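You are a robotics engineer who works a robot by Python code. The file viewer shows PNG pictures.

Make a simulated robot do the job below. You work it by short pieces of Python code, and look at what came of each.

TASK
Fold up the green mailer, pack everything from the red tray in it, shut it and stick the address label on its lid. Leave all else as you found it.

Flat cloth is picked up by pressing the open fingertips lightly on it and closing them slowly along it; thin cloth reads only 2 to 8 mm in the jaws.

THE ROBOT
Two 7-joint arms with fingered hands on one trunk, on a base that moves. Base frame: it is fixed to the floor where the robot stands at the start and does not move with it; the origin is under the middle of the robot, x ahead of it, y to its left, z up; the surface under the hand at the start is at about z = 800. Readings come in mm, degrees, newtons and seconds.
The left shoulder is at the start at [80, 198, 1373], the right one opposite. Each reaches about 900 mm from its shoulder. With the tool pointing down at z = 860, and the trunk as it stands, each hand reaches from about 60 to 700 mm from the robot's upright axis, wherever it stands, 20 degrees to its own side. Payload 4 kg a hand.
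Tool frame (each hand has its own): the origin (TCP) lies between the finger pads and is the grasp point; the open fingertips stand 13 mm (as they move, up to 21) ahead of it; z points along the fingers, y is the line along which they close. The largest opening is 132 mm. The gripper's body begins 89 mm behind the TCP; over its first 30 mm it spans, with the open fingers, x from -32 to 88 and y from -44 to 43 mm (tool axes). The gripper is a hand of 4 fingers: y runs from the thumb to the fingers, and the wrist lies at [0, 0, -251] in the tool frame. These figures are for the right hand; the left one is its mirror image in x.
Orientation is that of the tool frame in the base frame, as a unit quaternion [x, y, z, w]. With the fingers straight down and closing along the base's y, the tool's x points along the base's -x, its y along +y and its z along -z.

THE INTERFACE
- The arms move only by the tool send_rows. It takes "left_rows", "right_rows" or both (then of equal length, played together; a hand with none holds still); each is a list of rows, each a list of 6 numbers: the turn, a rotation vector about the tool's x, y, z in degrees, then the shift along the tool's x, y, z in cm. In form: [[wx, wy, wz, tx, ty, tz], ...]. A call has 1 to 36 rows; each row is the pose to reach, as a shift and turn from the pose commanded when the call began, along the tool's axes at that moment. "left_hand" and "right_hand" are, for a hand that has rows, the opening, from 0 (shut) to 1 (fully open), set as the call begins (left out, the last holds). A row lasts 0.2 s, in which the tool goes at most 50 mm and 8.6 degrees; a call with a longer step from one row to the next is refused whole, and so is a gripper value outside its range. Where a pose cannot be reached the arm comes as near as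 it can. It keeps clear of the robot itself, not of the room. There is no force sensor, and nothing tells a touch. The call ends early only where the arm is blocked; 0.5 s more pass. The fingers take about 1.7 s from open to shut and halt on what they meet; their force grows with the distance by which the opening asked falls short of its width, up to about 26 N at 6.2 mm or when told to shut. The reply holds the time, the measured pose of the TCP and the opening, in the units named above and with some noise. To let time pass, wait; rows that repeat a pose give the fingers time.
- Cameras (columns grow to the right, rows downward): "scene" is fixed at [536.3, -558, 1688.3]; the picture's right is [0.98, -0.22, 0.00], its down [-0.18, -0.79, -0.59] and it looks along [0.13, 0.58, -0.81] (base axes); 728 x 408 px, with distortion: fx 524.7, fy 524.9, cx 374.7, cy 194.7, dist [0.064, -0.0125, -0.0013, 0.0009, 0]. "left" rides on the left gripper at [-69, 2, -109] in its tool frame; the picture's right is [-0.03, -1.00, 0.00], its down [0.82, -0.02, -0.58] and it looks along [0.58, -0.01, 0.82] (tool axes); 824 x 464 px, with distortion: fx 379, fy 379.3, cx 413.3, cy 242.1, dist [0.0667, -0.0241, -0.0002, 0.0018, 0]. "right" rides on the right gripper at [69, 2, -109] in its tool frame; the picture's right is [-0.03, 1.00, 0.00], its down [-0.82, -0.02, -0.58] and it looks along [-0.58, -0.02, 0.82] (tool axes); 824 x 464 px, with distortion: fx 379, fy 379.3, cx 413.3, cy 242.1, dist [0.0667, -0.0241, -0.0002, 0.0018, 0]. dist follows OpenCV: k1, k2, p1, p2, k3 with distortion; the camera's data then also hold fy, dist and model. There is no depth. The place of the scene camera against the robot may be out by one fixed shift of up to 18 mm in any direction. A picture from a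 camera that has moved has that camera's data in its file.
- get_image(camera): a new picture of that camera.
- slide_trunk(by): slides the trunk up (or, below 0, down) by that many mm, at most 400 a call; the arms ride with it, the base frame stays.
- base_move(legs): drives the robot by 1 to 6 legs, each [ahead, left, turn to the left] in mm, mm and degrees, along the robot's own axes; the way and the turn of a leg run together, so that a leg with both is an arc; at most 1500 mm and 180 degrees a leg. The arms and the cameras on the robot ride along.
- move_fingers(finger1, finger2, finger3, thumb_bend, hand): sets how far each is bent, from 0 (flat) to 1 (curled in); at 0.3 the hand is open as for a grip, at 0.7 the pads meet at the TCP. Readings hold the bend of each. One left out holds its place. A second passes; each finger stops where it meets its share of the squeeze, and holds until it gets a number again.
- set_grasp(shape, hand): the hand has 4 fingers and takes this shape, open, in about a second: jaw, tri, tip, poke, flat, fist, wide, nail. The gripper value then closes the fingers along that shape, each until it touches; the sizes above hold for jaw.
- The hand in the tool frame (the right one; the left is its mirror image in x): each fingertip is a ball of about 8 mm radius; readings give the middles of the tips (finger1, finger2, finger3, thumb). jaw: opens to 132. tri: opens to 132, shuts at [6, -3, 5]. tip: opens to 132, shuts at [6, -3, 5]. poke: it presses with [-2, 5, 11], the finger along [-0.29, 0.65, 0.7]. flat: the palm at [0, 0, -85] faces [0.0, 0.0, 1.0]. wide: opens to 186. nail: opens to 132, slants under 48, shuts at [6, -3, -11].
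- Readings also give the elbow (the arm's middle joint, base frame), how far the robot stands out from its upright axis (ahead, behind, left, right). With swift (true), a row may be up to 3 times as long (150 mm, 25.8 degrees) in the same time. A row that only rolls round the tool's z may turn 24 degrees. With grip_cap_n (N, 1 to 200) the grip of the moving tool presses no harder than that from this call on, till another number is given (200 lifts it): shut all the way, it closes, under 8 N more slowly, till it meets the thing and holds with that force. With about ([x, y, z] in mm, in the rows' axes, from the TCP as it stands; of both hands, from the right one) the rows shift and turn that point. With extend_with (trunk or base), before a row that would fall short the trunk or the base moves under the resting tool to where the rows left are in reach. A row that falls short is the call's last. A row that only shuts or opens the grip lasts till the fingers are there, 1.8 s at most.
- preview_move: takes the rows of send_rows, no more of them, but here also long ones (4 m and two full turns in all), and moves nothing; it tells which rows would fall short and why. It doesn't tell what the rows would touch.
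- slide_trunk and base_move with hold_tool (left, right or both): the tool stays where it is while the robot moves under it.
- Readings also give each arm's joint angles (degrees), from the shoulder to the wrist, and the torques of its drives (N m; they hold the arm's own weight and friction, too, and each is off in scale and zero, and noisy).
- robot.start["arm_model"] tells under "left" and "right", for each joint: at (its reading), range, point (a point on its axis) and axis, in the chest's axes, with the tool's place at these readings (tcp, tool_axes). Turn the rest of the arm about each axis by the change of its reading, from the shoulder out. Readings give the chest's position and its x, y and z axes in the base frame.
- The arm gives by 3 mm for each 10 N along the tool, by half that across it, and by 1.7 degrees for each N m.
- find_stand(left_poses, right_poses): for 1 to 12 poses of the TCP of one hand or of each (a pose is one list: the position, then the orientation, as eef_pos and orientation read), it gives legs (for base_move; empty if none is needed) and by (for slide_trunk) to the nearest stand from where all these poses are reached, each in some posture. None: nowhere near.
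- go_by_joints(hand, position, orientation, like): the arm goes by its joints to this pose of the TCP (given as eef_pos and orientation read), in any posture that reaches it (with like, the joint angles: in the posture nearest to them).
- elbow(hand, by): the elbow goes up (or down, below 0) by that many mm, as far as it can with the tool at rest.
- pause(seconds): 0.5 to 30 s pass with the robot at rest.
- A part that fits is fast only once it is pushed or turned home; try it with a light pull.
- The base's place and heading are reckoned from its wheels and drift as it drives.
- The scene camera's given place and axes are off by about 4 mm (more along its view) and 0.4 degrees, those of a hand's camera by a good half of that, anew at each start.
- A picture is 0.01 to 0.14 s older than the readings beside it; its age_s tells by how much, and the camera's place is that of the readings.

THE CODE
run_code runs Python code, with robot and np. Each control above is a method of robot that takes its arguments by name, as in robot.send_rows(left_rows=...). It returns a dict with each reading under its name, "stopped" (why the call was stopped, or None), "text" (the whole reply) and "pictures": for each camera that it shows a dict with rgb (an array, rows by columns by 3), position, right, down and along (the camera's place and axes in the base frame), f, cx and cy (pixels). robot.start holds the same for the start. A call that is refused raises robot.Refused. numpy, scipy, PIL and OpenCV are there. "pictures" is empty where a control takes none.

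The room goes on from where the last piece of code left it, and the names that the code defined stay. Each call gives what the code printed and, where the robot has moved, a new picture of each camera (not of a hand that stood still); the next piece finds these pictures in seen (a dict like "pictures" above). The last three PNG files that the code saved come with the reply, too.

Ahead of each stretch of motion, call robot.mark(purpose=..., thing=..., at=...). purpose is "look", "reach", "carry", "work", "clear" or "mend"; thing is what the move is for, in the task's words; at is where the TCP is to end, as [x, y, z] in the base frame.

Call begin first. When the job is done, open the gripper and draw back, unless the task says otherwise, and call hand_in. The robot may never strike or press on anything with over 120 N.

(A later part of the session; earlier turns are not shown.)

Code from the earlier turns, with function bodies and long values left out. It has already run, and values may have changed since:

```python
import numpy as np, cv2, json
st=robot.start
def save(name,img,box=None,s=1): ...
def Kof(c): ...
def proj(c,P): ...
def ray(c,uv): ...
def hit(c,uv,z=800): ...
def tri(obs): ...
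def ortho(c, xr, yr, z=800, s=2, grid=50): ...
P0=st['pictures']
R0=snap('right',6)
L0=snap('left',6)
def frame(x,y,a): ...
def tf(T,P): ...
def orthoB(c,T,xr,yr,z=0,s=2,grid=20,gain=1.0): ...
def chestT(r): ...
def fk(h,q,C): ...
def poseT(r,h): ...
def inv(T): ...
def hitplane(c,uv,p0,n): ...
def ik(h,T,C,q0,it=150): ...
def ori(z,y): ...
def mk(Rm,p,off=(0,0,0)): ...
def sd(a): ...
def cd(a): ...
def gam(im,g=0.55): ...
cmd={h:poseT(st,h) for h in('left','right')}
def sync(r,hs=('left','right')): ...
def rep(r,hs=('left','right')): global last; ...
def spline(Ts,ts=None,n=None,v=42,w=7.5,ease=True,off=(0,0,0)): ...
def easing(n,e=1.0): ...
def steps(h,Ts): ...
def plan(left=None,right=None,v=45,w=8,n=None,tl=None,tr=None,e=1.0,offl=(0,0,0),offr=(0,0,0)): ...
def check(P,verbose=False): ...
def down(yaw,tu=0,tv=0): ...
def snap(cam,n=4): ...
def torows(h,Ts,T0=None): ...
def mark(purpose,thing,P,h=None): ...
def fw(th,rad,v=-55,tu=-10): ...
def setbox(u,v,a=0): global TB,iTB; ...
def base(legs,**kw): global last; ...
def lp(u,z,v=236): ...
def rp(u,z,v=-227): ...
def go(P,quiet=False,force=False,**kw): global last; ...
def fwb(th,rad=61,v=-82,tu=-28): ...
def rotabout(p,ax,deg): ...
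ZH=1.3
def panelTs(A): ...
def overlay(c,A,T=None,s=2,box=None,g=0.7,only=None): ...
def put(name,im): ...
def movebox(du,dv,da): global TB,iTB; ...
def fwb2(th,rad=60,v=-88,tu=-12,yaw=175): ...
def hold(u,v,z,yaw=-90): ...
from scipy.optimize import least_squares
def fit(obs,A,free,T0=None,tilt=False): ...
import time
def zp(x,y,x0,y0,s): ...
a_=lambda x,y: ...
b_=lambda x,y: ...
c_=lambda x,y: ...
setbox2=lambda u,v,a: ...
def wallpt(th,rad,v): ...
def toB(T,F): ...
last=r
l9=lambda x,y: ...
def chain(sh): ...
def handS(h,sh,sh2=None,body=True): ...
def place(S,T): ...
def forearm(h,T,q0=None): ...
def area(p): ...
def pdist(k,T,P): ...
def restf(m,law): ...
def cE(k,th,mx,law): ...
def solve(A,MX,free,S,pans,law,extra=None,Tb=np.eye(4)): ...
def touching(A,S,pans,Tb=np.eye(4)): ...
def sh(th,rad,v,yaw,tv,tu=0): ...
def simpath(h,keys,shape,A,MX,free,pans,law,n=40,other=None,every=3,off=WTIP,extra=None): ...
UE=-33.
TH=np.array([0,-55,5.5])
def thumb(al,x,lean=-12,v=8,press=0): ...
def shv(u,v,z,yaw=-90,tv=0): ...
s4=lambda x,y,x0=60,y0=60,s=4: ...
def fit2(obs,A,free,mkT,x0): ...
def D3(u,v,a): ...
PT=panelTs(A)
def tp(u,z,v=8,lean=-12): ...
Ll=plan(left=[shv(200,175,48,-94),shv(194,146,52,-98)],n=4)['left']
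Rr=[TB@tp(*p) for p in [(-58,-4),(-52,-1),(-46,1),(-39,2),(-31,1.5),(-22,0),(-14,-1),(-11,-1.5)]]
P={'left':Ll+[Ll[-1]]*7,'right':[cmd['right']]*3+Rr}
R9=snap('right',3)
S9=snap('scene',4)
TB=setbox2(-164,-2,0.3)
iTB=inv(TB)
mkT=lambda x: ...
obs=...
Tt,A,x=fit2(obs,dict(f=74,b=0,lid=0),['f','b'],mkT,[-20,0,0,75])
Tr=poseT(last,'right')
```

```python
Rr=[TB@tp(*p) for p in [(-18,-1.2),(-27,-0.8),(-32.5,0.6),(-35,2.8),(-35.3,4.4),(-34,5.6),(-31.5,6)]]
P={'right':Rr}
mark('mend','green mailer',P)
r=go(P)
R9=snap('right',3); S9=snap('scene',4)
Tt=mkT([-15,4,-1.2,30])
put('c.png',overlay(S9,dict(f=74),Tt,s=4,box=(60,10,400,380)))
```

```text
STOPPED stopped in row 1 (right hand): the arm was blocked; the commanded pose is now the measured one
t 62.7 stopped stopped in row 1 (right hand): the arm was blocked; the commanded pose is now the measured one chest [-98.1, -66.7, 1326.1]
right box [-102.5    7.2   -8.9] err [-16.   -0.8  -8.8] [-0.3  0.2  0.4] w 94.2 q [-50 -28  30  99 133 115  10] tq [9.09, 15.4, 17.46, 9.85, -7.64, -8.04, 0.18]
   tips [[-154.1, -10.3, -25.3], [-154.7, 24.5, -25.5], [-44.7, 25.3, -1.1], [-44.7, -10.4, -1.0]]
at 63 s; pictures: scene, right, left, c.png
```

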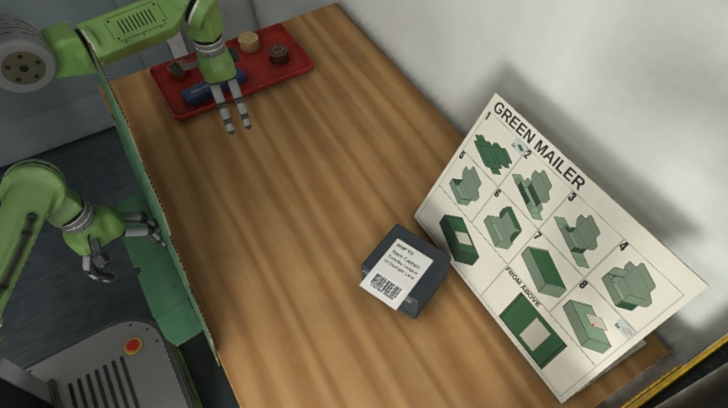

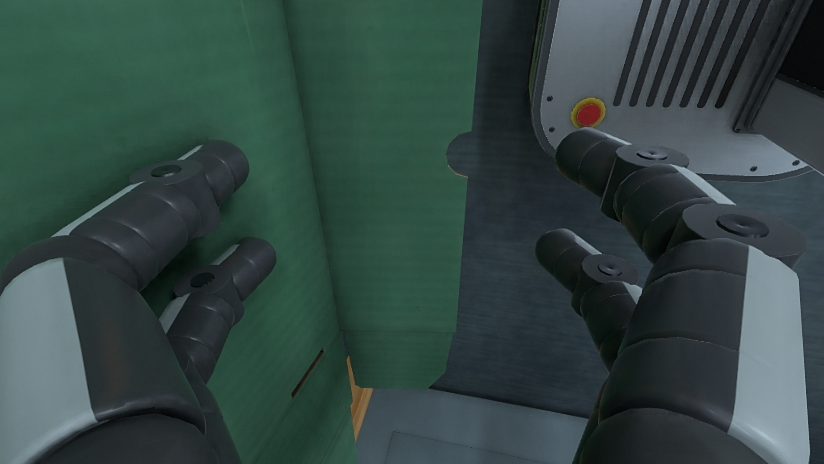

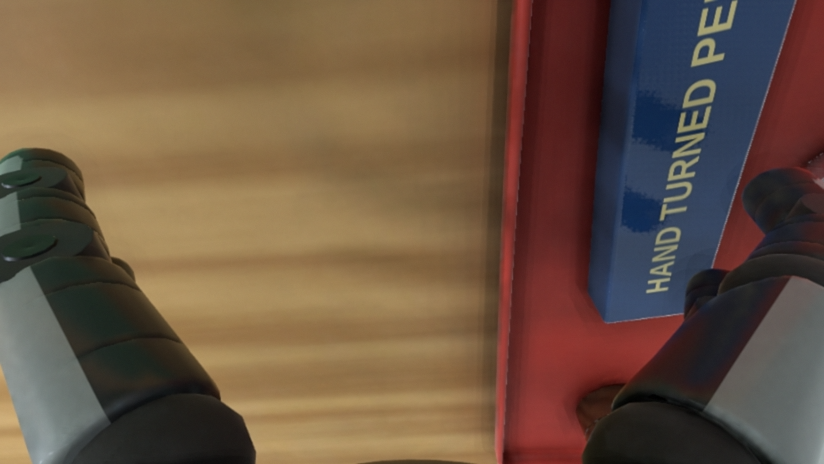

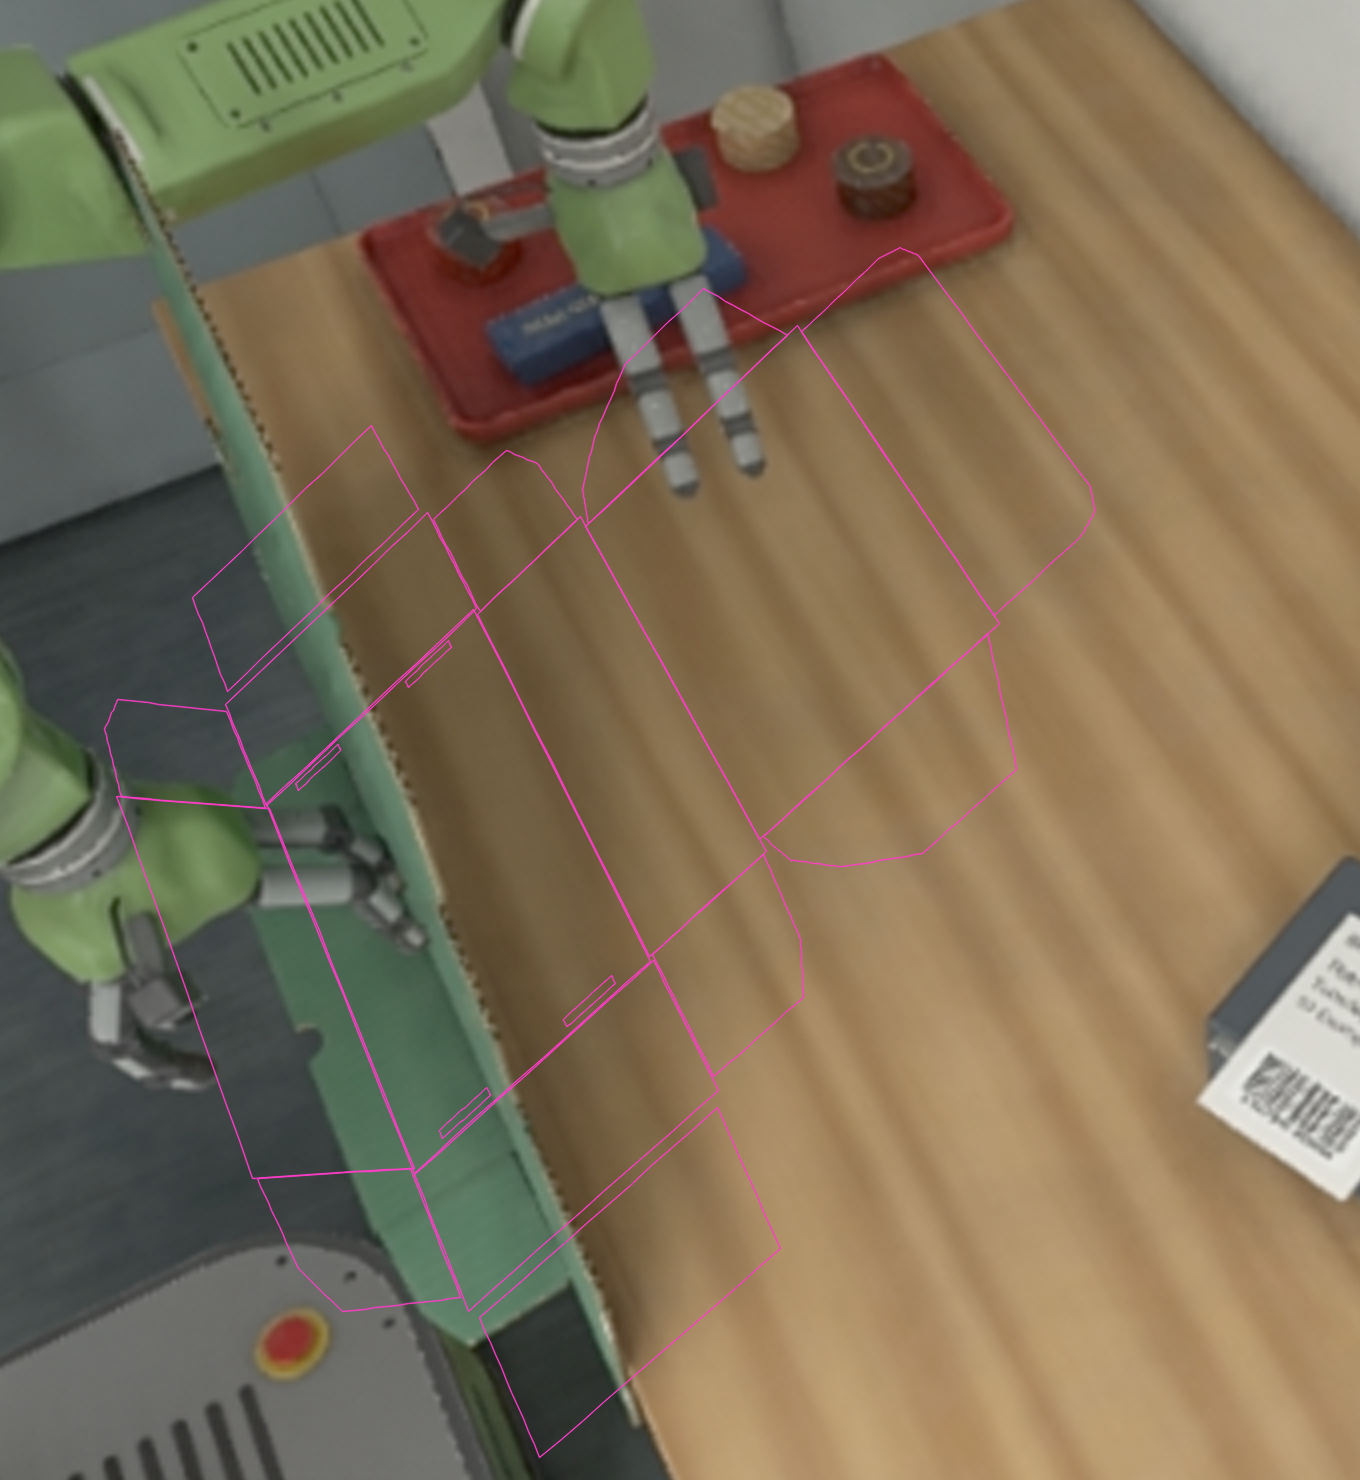

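```python
print(last['text'])
def force(r,h,tq0,p=None):
    F,pts,ax=fk(h,r[h+'_joint angles'],chestT(r)); p=F[:3,3] if p is None else p
    J=np.cross(ax,p-pts)/1000; d=np.array(r[h+'_joint torques'])-tq0
    w=np.array([1,.6,.8,1,2,2,2]); f=np.linalg.lstsq(J*w[:,None],d*w,rcond=None)[0]
    return iTB[:3,:3]@f,(d-J@f).round(1)
tq0=np.array([0,2.0,8.3,5.8,-0.2,-0.1,0.03])
print(force(last,'right',tq0,tf(poseT(last,'right'),[0,-58,5])))
obs=[(R9,'base',(-25,114.2),(293,396)),(R9,'base',(-56.5,114.2),(323,350)),(R9,'f',(-152,-10),(472,131)),(R9,'f',(-152,10),(467,177)),(R9,'f',(-77,117.5),(341,330)),(S9,'ir',(-71.5,-277),s4(637,1422,60,10))]
Tt,A,x=fit2(obs,dict(f=74,b=0,lid=0),['f'],mkT,[-15,0,0,88])
put('c.png',overlay(S9,A,Tt,s=4,box=(60,10,400,380)))
Tr=poseT(last,'right')
for uv,xx in (((167,170),27),((203,280),-9)):
    W=hitplane(R9,uv,tf(Tr,[xx,0,0]),Tr[:3,0]); print(uv,tf(inv(Tr),W).round(1),tf(iTB,W).round(1),tf(inv(Tt),W).round(1))
```

```text
clock: 62.7
left_eef_pos: [403.5, 372.7, 840.0]
left_orientation: [0.995, 0.103, 0.001, -0.001]
left_width: 184.8
left_shape: wide
left_bend: [0.01, 0.02, 0.02, 0.0]
left_fingertips: [[-17.9, 102.2, -12.6], [17.7, 101.8, -13.2], [18.1, -102.4, -11.2], [-18.9, -100.1, -13.6]]
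left_joint angles: [5.4, 24.7, 35.0, 31.5, 143.8, 111.1, 41.0]
left_joint torques: [-0.68, 18.09, 14.16, 7.22, 0.0, -0.05, 0.29]
left_elbow: [127.6, 245.6, 1120.8]
right_eef_pos: [189.2, 43.9, 791.1]
right_orientation: [0.814, -0.572, 0.061, -0.083]
right_width: 94.2
right_shape: nail
right_bend: [0.42, 0.42, 0.4, 0.41]
right_fingertips: [[17.1, 54.0, 5.5], [-17.7, 54.4, 5.5], [-17.7, -58.3, 4.2], [18.0, -58.0, 4.1]]
right_joint angles: [-49.5, -27.8, 30.4, 98.8, 132.8, 115.1, 9.6]
right_joint torques: [9.09, 15.4, 17.46, 9.85, -7.64, -8.04, 0.18]
right_elbow: [34.0, -259.2, 1011.2]
right joints allow a turn about the tool's z of: [160.0, -190.0]
trunk travel left (down, up): [-736.0, 104.0]
robot x, y, heading: [-92.5, -63.5, 19.1]
stands out: [674.0, 275.0, 362.0, 340.0]
chest position: [-98.1, -66.7, 1326.1]
chest axes: [[0.9437, 0.3309, 0.0028], [-0.3309, 0.9437, -0.0009], [-0.0029, -0.0001, 1.0]]
stopped in row 1 (right hand): the arm was blocked; the commanded pose is now the measured one
(array([41.80446587, -1.02338053, -3.11490396]), array([ 0.1,  0.5,  0.5, -0.4, -0. ,  0.2, -0. ]))
pose [-11.6   4.6   0.5  82.4] {'f': 74.0} res [ 0.   1.1  0.8  0.4  0.5  0.7  1.3 -0.8 -0.6 -1.   3.  -0.8]
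(167, 170) [ 27.  -67.5 -11.6] [-38.6 -19.2  16.4] [ -6.1 -23.8   7.7]
(203, 280) [ -9.  -68.5 -15.4] [-38.6  16.8  20.1] [-2.1 12.2  8.2]
at 63 s; pictures: c.png
```

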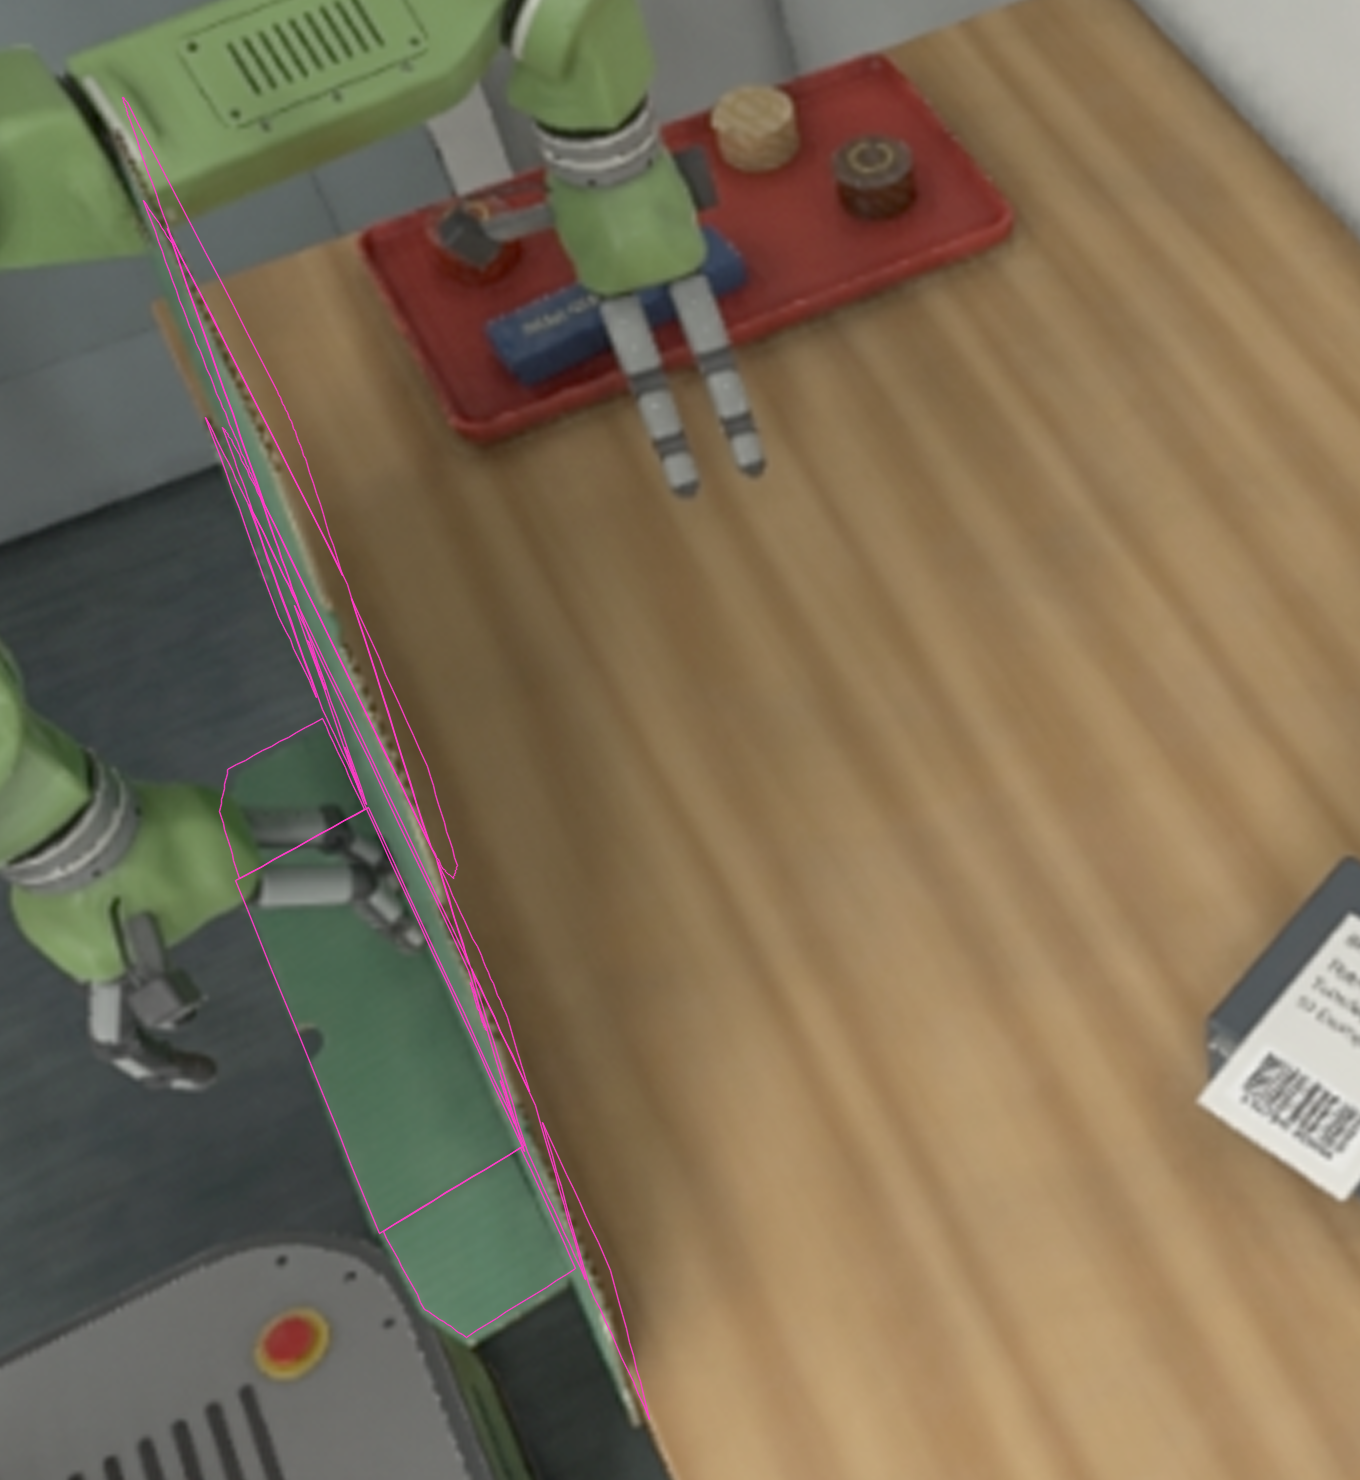

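```python
cmd['right']=TB@mk(down(180,-12,0),[-89.5,7,-5.5])
def nudge(du,dz,n=1):
    T0=iTB@cmd['right']; Ts=[]
    for i in range(n):
        T=T0.copy(); T[:3,3]+=np.array([du,0,dz])*(i+1)/n; Ts.append(TB@T)
    r=go({'right':Ts},force=True)
    print('F',force(r,'right',tq0,tf(poseT(r,'right'),[0,-57,5]))[0].round(1),'thumb',r['right_fingertips'][2:],r['right_bend'])
    return r
robot.mark(purpose='mend',thing='green mailer',at=[float(round(x)) for x in cmd['right'][:3,3]])
r=nudge(-4,1)
```

```text
t 63.4 stopped None chest [-88.1, -63.1, 1325.3]
right box [-88.5   6.9  -6. ] err [ 5.  -0.1 -1.5] [-0.1  0.2  0.1] w 71.9 q [-49 -27  31  99 132 116   9] tq [0.7, 3.74, 8.79, 5.41, -0.85, -1.07, -0.07]
   tips [[-122.4, -11.4, -18.2], [-122.5, 24.5, -18.0], [-51.8, 24.5, -3.6], [-51.2, -11.1, -3.2]]
F [ 6.2  1.4 -3.5] thumb [[-17.5, -36.4, 5.2], [18.1, -37.0, 4.9]] [0.53, 0.53, 0.53, 0.51]
at 63 s; pictures: scene, right, left
```

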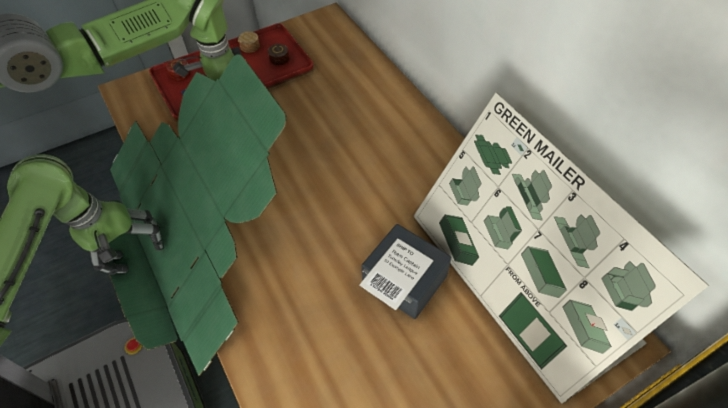

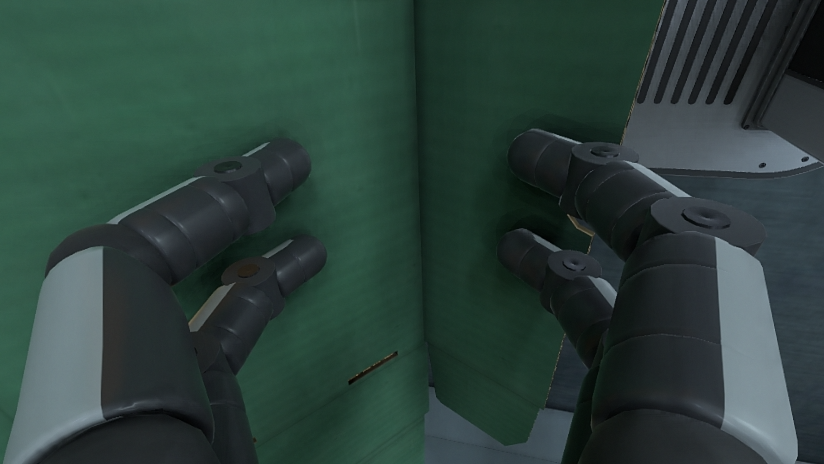

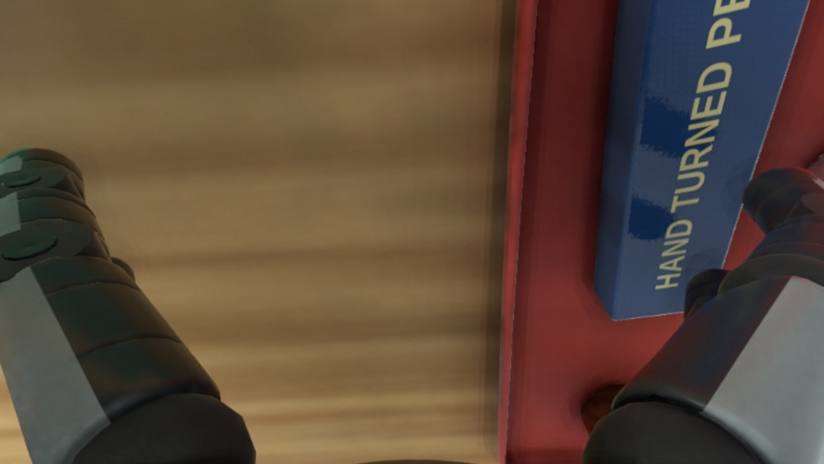

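```python
print(last['text'][-700:])
R9=snap('right',3); S9=snap('scene',4)
print(np.abs(R9['rgb'].astype(float)-seen['right']['rgb']).mean(), np.abs(S9['rgb'].astype(float)-seen['scene']['rgb']).mean())
obs=[(R9,'base',(-25,114.2),(349,383)),(R9,'base',(-56.5,114.2),(397,353)),(R9,'f',(-77,117.5),(426,343)),(R9,'f',(-152,10),(594,236)),(S9,'ir',(-71.5,-277),(199,375)),(S9,'dl',(272,176),(197,72)),(S9,'il',(71.5,277),(137,121))]
Tt,A,x=fit2(obs,dict(f=74,b=0,lid=0),['f'],mkT,[-15,0,0,50])
put('c.png',overlay(S9,A,Tt,s=4,box=(60,10,400,390)))
put('b.png',overlay(R9,A,Tt,only=('base','f','efl','ol')))
Tr=poseT(last,'right')
print('tips in blank',tf(inv(Tt)@Tr,last['right_fingertips']).round(1),'in wall',tf(inv(Tt@panelTs(A)['f'])@Tr,last['right_fingertips']).round(1))
for uv,xx in (((228,166),27),((247,269),-9)):
    W=hitplane(R9,uv,tf(Tr,[xx,0,0]),Tr[:3,0]); print(uv,tf(inv(Tr),W).round(1),tf(iTB,W).round(1),tf(inv(Tt),W).round(1))
print([proj(R9,tf(Tr,t)).round() for t in last['right_fingertips']])
```

```text
ation: [0.813, -0.574, 0.06, -0.084]
right_width: 71.9
right_shape: nail
right_bend: [0.53, 0.53, 0.53, 0.51]
right_fingertips: [[18.2, 35.7, 5.0], [-17.7, 35.7, 4.8], [-17.5, -36.4, 5.2], [18.1, -37.0, 4.9]]
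right_joint angles: [-48.7, -27.3, 31.0, 98.7, 132.4, 115.7, 8.7]
right_joint torques: [0.7, 3.74, 8.79, 5.41, -0.85, -1.07, -0.07]
right_elbow: [34.1, -253.4, 1014.2]
right joints allow a turn about the tool's z of: [160.0, -190.0]
trunk travel left (down, up): [-736.0, 104.0]
robot x, y, heading: [-91.8, -63.6, 19.5]
stands out: [681.0, 275.0, 362.0, 339.0]
chest position: [-88.1, -63.1, 1325.3]
chest axes: [[0.9438, 0.3306, -0.0039], [-0.3306, 0.9438, -0.0003], [0.0036, 0.0016, 1.0]]
13.833924436446825 5.501237834877541
pose [-32.3   7.7   1.   44.6] {'f': 68.4} res [-0.1 -0.6  0.4  1.2 -0.4 -1.  -0.  -0.   0.2  0.3  0.8 -0.  -1.7 -0.9]
tips in blank [[-77.4 -17.9  49.8]
 [-76.8  18.   50. ]
 [-16.4  17.   10.6]
 [-16.2 -18.6  10.5]] in wall [[-122.2  -17.9   18.7]
 [-122.2   18.    19.4]
 [ -63.4   17.    61.1]
 [ -63.2  -18.6   61.2]]
(228, 166) [ 27.  -43.9 -12.4] [-48.  -20.   15.2] [ -1.2 -27.7  21.3]
(247, 269) [ -9.  -48.7 -12.8] [-43.5  16.   16.5] [ 3.6  8.2 19.1]
[array([502., 163.]), array([492., 252.]), array([303., 256.]), array([279., 169.])]
at 64 s; pictures: c.png, b.png
```

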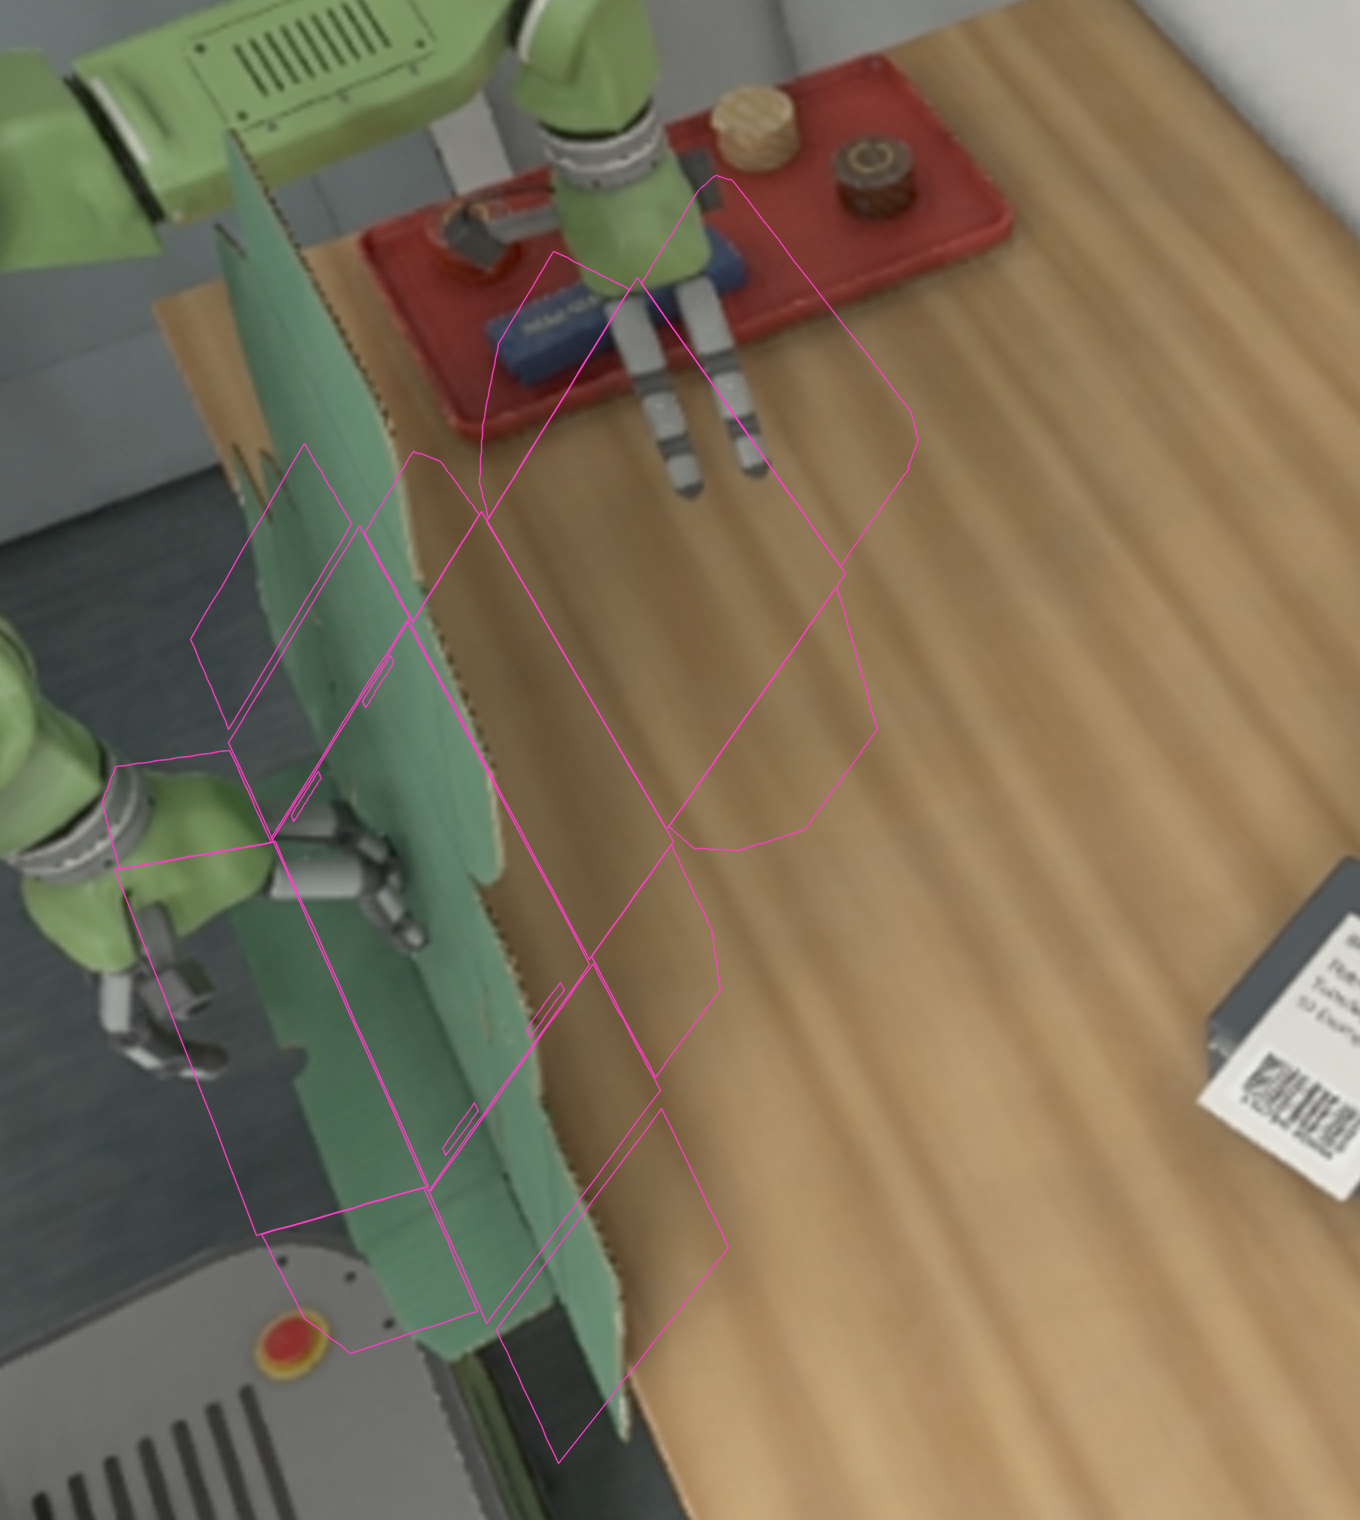

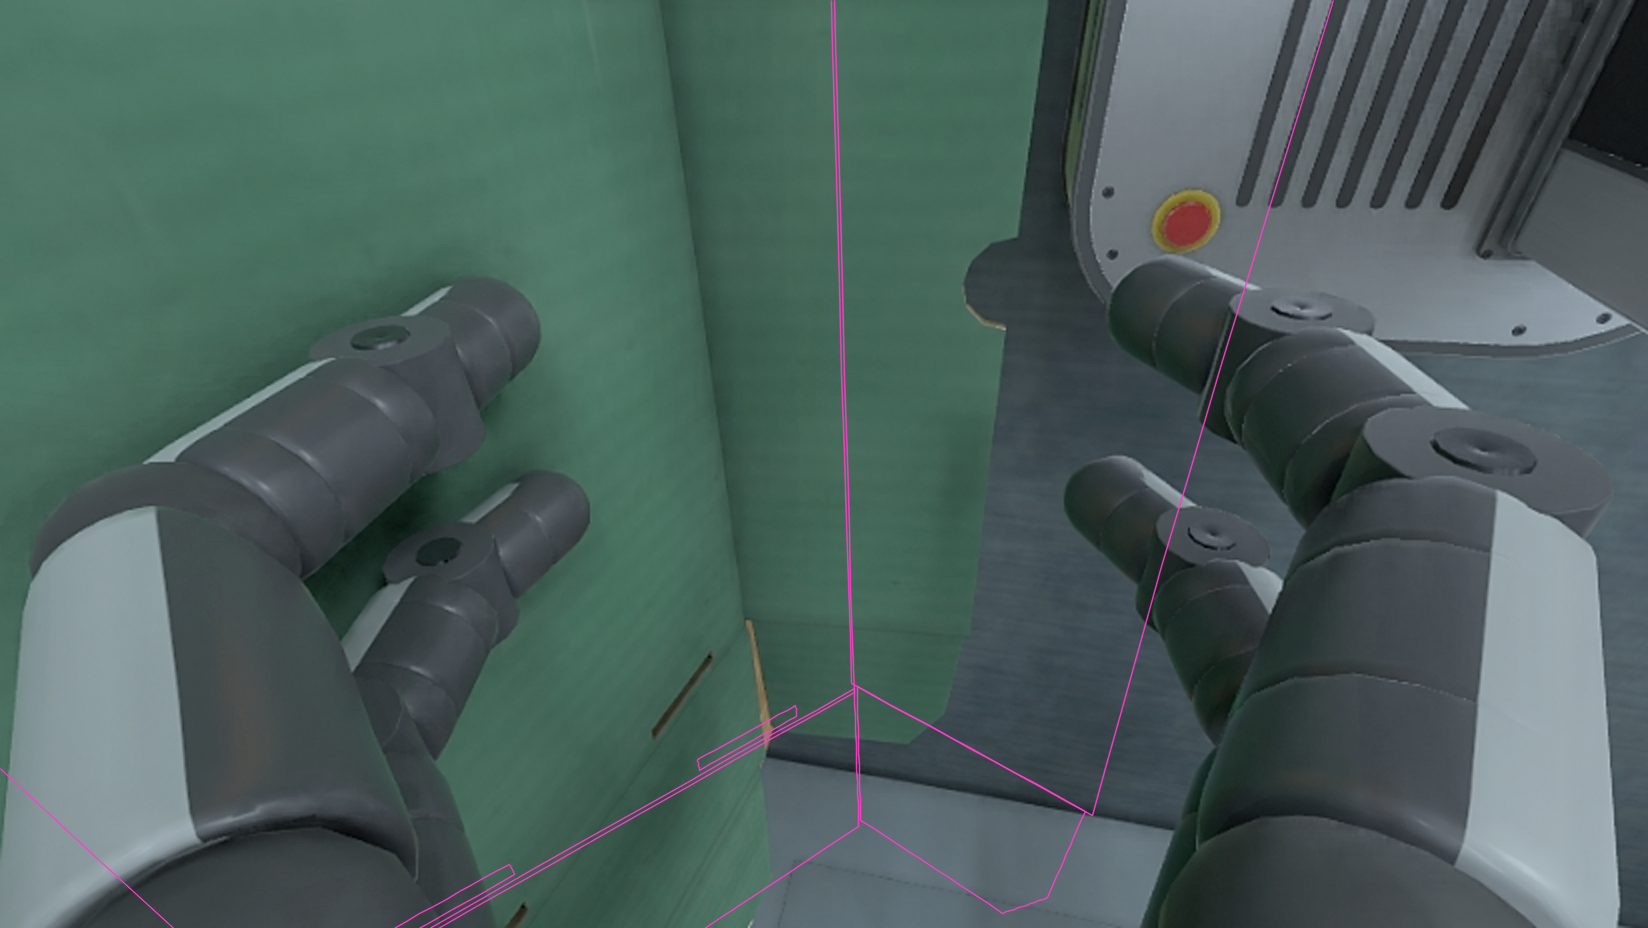

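```python
def camT(c):
    T=np.eye(4); T[:3,:3]=np.array([c['right'],c['down'],c['along']]).T; T[:3,3]=c['position']; return T
TC={h:inv(poseT(st,h))@camT(P0[h]) for h in('left','right')}
for h,c,rr in(('right',R0,st),('left',L0,st)): print(TC[h][:3,3].round(1),(inv(poseT(rr,h))@camT(c))[:3,3].round(1))
TC={'right':inv(poseT(st,'right'))@camT(R0),'left':inv(poseT(st,'left'))@camT(L0)}
def handT(h,c): return camT(c)@inv(TC[h])
Rn=snap('right',3); Sn=snap('scene',3)
print('changed?',np.abs(R9['rgb'].astype(float)-Rn['rgb']).mean())
Tr=handT('right',Rn); print('TCP',tf(iTB,Tr[:3,3]).round(1))
obs=[(Rn,'base',(-25,114.2),(327,369)),(Rn,'base',(-56.5,114.2),(355,327)),(Rn,'f',(-152,-10),(509,119)),(Rn,'f',(-152,10),(503,164)),(Rn,'f',(-77,117.5),(373,310)),(Sn,'ir',(-71.5,-277),s4(625,1441,60,10)),(Sn,'il',(71.5,277),s4(234,445,60,10))]
Tt,A,x=fit2(obs,dict(f=74,b=0,lid=0),['f'],mkT,[-30,0,0,78])
for uv,xx in (((189,169),27),((219,275),-9),((652,154),27)):
    W=hitplane(Rn,uv,tf(Tr,[xx,0,0]),Tr[:3,0]); print(uv,tf(inv(Tr),W).round(1),tf(iTB,W).round(1),tf(inv(Tt),W).round(1))
for y in(-48,-52,-55): print(y,proj(Rn,tf(Tr,[18,y,5])).round(),proj(Rn,tf(Tr,[-18,y,5])).round(),tf(iTB@Tr,[0,y,5]).round(1))
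```

```text
[  69.1    1.9 -110.5] [  69.1    1.9 -110.5]
[ -67.9    3.  -109.2] [ -67.9    3.  -109.2]
changed? 0.6058998716661087
TCP [-94.6   6.2  -7. ]
pose [-25.    3.1   1.5  76.6] {'f': 74.6} res [-0.3 -0.   1.2  0.8  0.9  0.4  1.2 -0.4 -0.4 -0.8  4.  -0.9 -1.1 -1.3]
(189, 169) [ 27.  -58.8 -15.3] [-40.2 -20.7  20.2] [  9.3 -24.1  11.7]
(219, 275) [ -9.  -62.1 -16.2] [-37.1  15.3  21.6] [12.4 11.9  9. ]
(652, 154) [ 27.   64.2 -12.9] [-160.1  -20.7   -7.4] [-45.3 -22.5 121.9]
-48 [263. 168.] [288. 256.] [-46.6   6.2  -2. ]
-52 [251. 168.] [277. 256.] [-42.6   6.2  -1.2]
-55 [242. 168.] [269. 256.] [-39.7   6.2  -0.6]
at 64 s; pictures: none, as the robot has not moved
```

```python
T0=iTB@cmd['right']; Ts=[]
for du,dz in [(0.5,2.5),(1,4.5),(2,6),(5,6.5),(11,6),(18,4),(25,2),(30,0.5)]:
    T=T0.copy(); T[:3,3]+=[du,0,dz]; Ts.append(TB@T)
Tl=iTB@cmd['left']; Tl2=Tl.copy(); Tl2[0,3]-=10
P={'left':[TB@Tl2]*len(Ts),'right':Ts}
mark('mend','green mailer',P)
r=go(P,force=True)
print('F',force(r,'right',tq0,tf(poseT(r,'right'),[0,-55,5]))[0].round(1),r['right_bend'])
R9=snap('right',3); S9=snap('scene',4)
Tt=mkT([-25,3,1.5,0])
put('c.png',overlay(S9,dict(f=74,b=45),Tt,s=4,box=(60,10,400,390)))
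put('b.png',overlay(R9,dict(f=74,b=45),Tt))
```

```text
STOPPED stopped in row 8 (right hand): the arm was blocked; the commanded pose is now the measured one
t 68.2 stopped stopped in row 8 (right hand): the arm was blocked; the commanded pose is now the measured one chest [-99.6, -65.6, 1325.3]
left box [196.8 247.8  39.6] err [-1.4  0.8  0.6] [ 0.2 -0.3  0.4] w 184.8 q [  6  21  38  33 143 113  40] tq [-0.65, 17.83, 13.74, 6.91, 0.06, -0.08, 0.27]
   tips [[165.5, 148.8, 51.8], [200.9, 144.5, 52.5], [228.2, 346.8, 51.2], [191.2, 349.4, 53.5]]
right box [-100.5    5.8   -4.6] err [-37.   -1.2  -0.6] [-0.3  0.9 -0. ] w 96.6 q [-49 -28  31  99 133 117   8] tq [7.42, 14.47, 17.6, 10.76, -6.73, -7.15, 0.1]
   tips [[-152.6, -12.3, -20.1], [-152.0, 23.2, -20.8], [-42.4, 23.7, 2.2], [-43.2, -12.6, 0.9]]
F [34.2 -1.5  2.1] [0.42, 0.43, 0.39, 0.4]
at 68 s; pictures: scene, right, left, c.png, b.png
```

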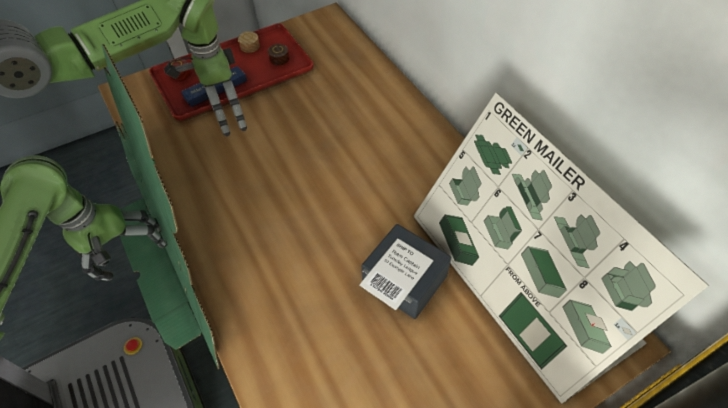

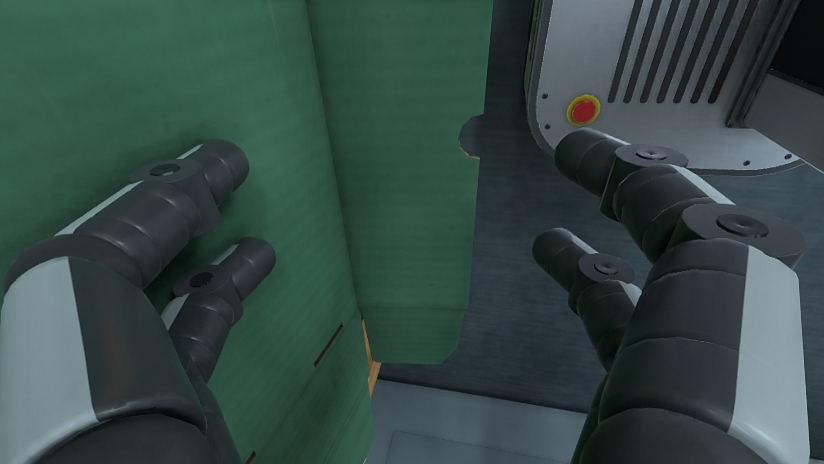

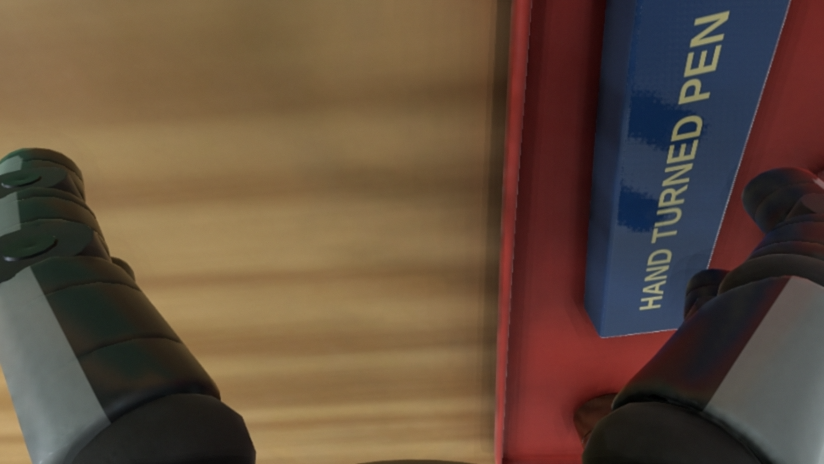

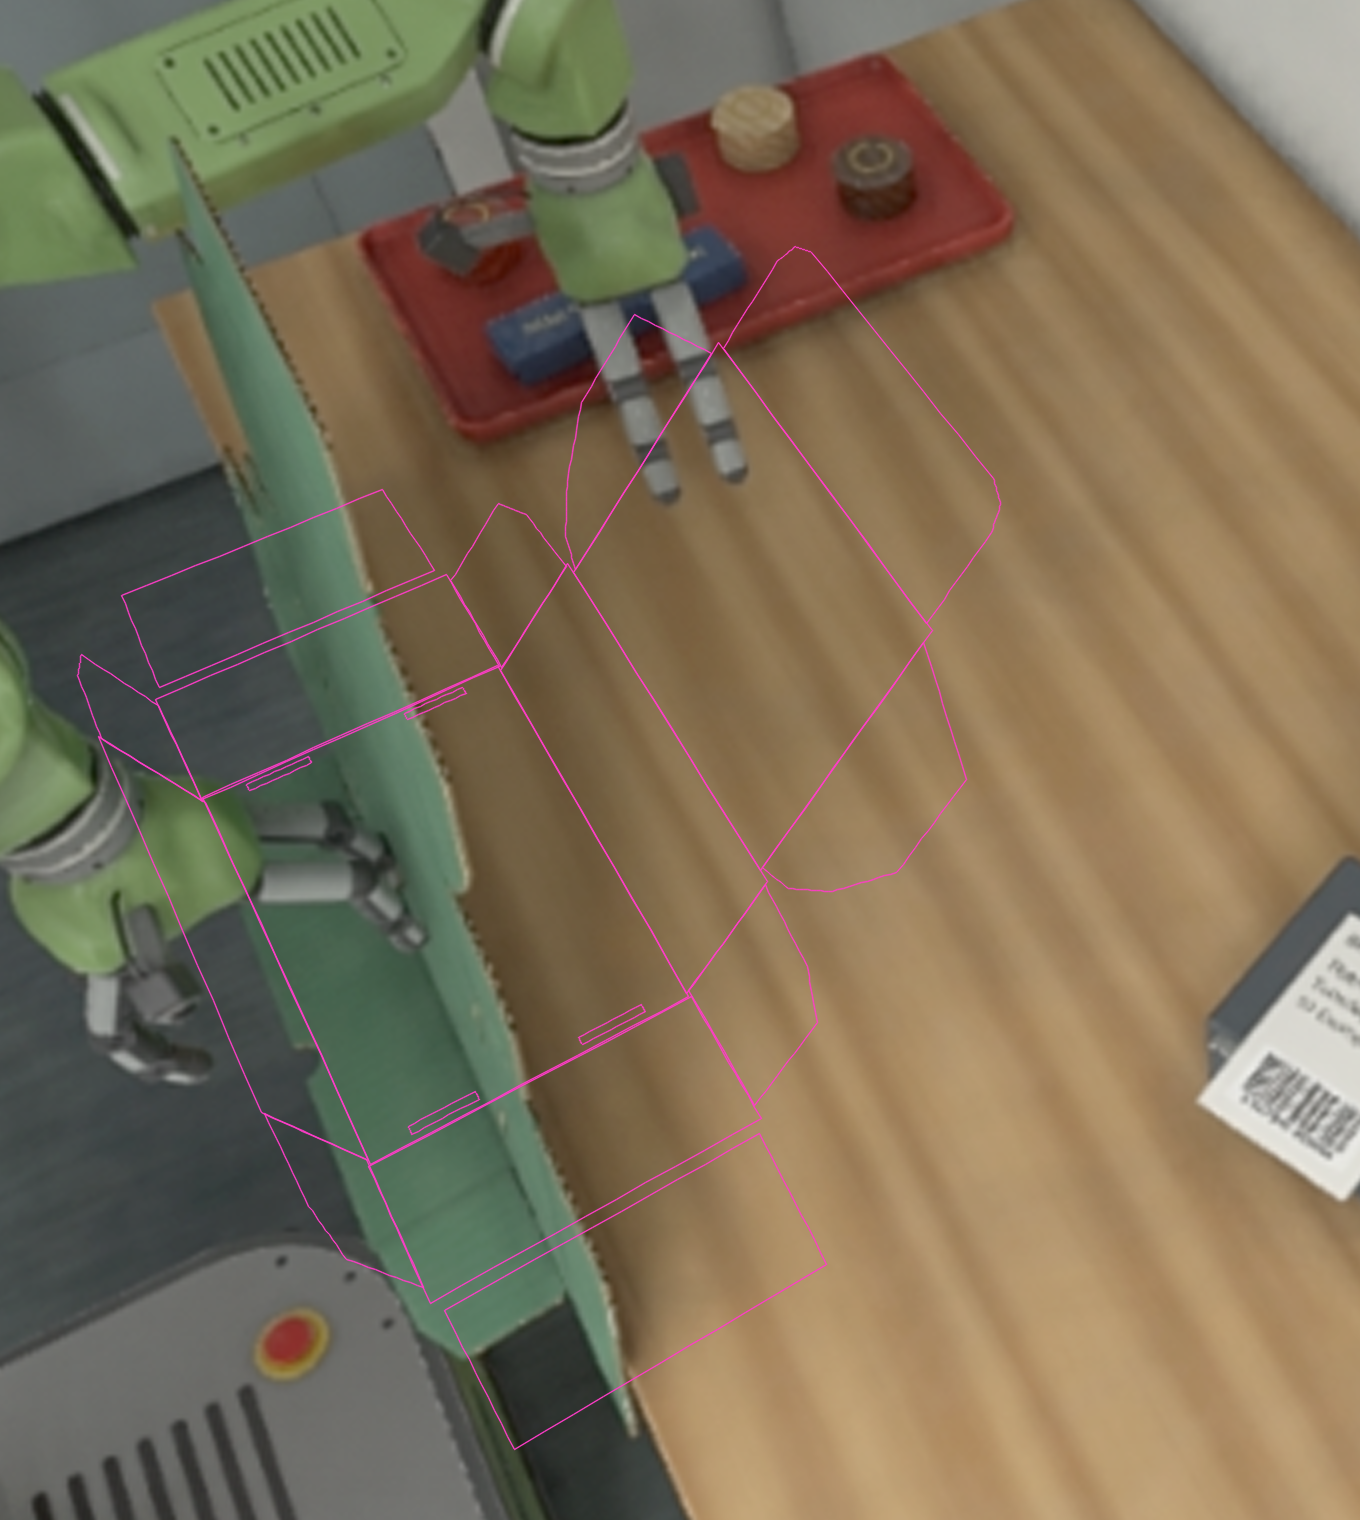

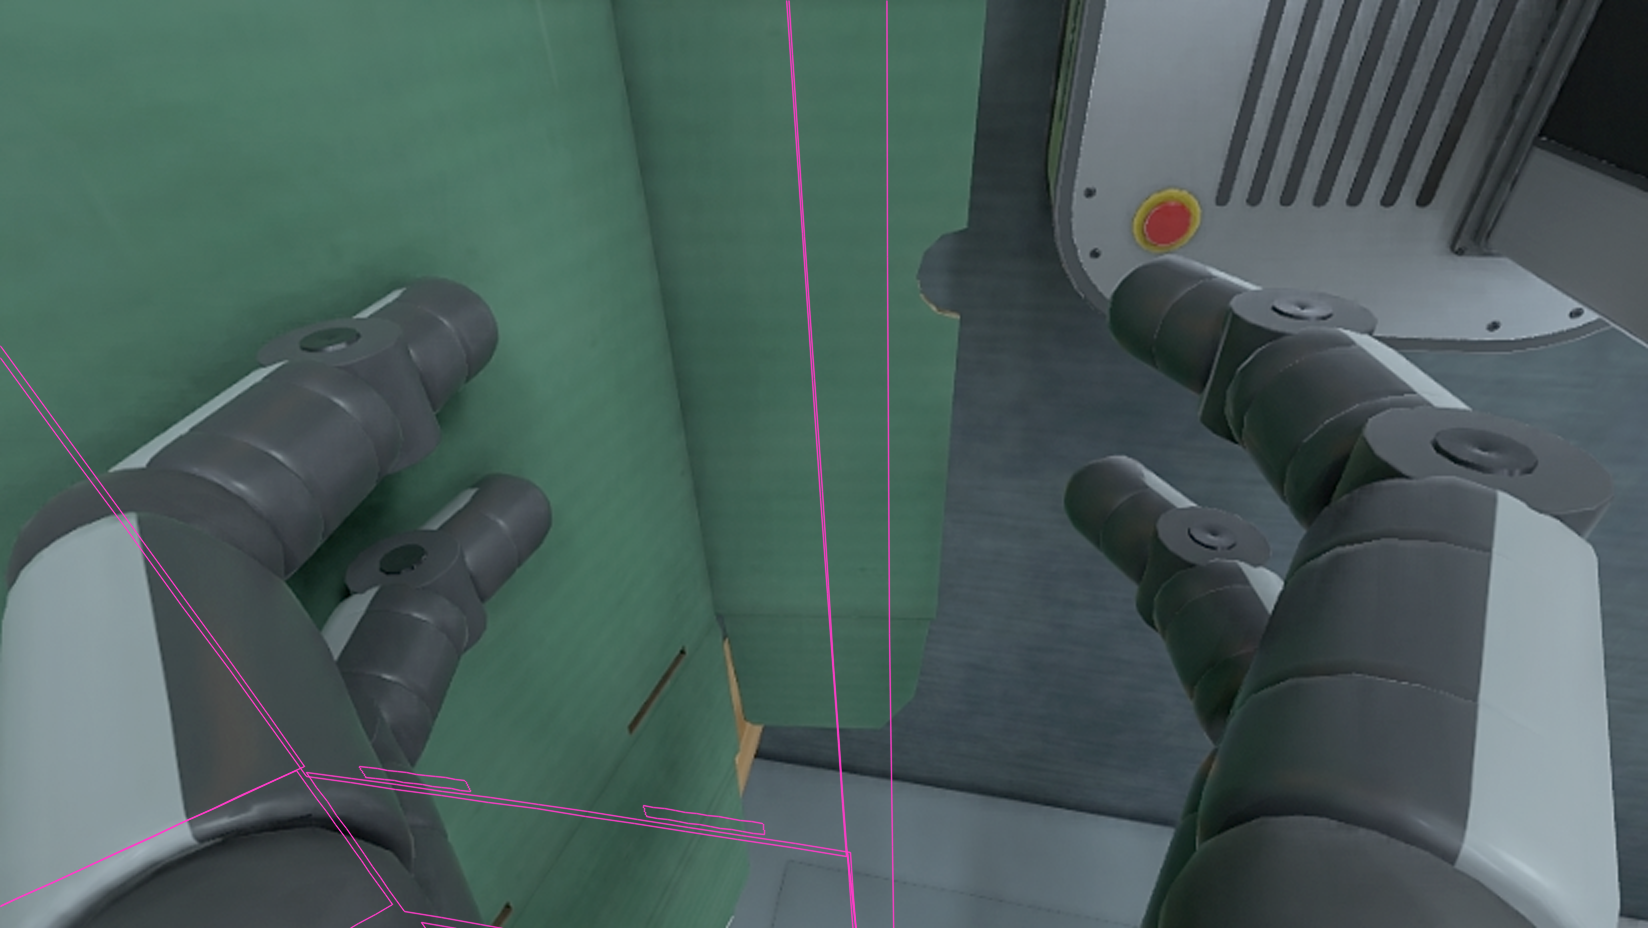

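```python
cmd['right']=TB@mk(down(180,-12,0),[-90.5,7,-4.5])
T=iTB@cmd['right']; Ts=[]
for du in (-2,-5,-6,-6):
    T2=T.copy(); T2[0,3]+=du; Ts.append(TB@T2)
P={'right':Ts}
mark('mend','green mailer',P)
r=go(P,force=True,right_hand=0.76)
print('F',force(r,'right',tq0,tf(poseT(r,'right'),[0,-55,5]))[0].round(1),r['right_bend'],r['right_fingertips'])
time.sleep(1.5)
R9=snap('right',3); S9=snap('scene',4)
print('TCP',tf(iTB,handT('right',R9)[:3,3]).round(1))
put('c.png',overlay(S9,dict(f=74),mkT([-27,3,1.5,78]),s=4,box=(60,10,400,390)))
put('b.png',overlay(R9,dict(f=74),mkT([-27,3,1.5,78]),only=('base','f')))
```

```text
t 69.5 stopped None chest [-89.8, -63.6, 1326.2]
right box [-91.4   8.1  -0.6] err [5.1 1.1 3.9] [ 0.1  0.2 -0.3] w 78.6 q [-49 -28  32  99 132 117   9] tq [0.65, 3.42, 8.39, 4.98, -0.56, -0.75, -0.06]
   tips [[-127.5, -9.4, -13.4], [-127.5, 25.9, -13.7], [-52.3, 25.5, 1.1], [-49.5, -9.8, 1.5]]
F [ 5.1  1.5 -4.1] [0.52, 0.52, 0.51, 0.46] [[17.7, 37.8, 5.2], [-17.6, 38.1, 5.5], [-17.6, -38.6, 6.3], [17.7, -41.6, 6.5]]
TCP [-98.4   7.6  -4.4]
at 70 s; pictures: scene, c.png, b.png
```

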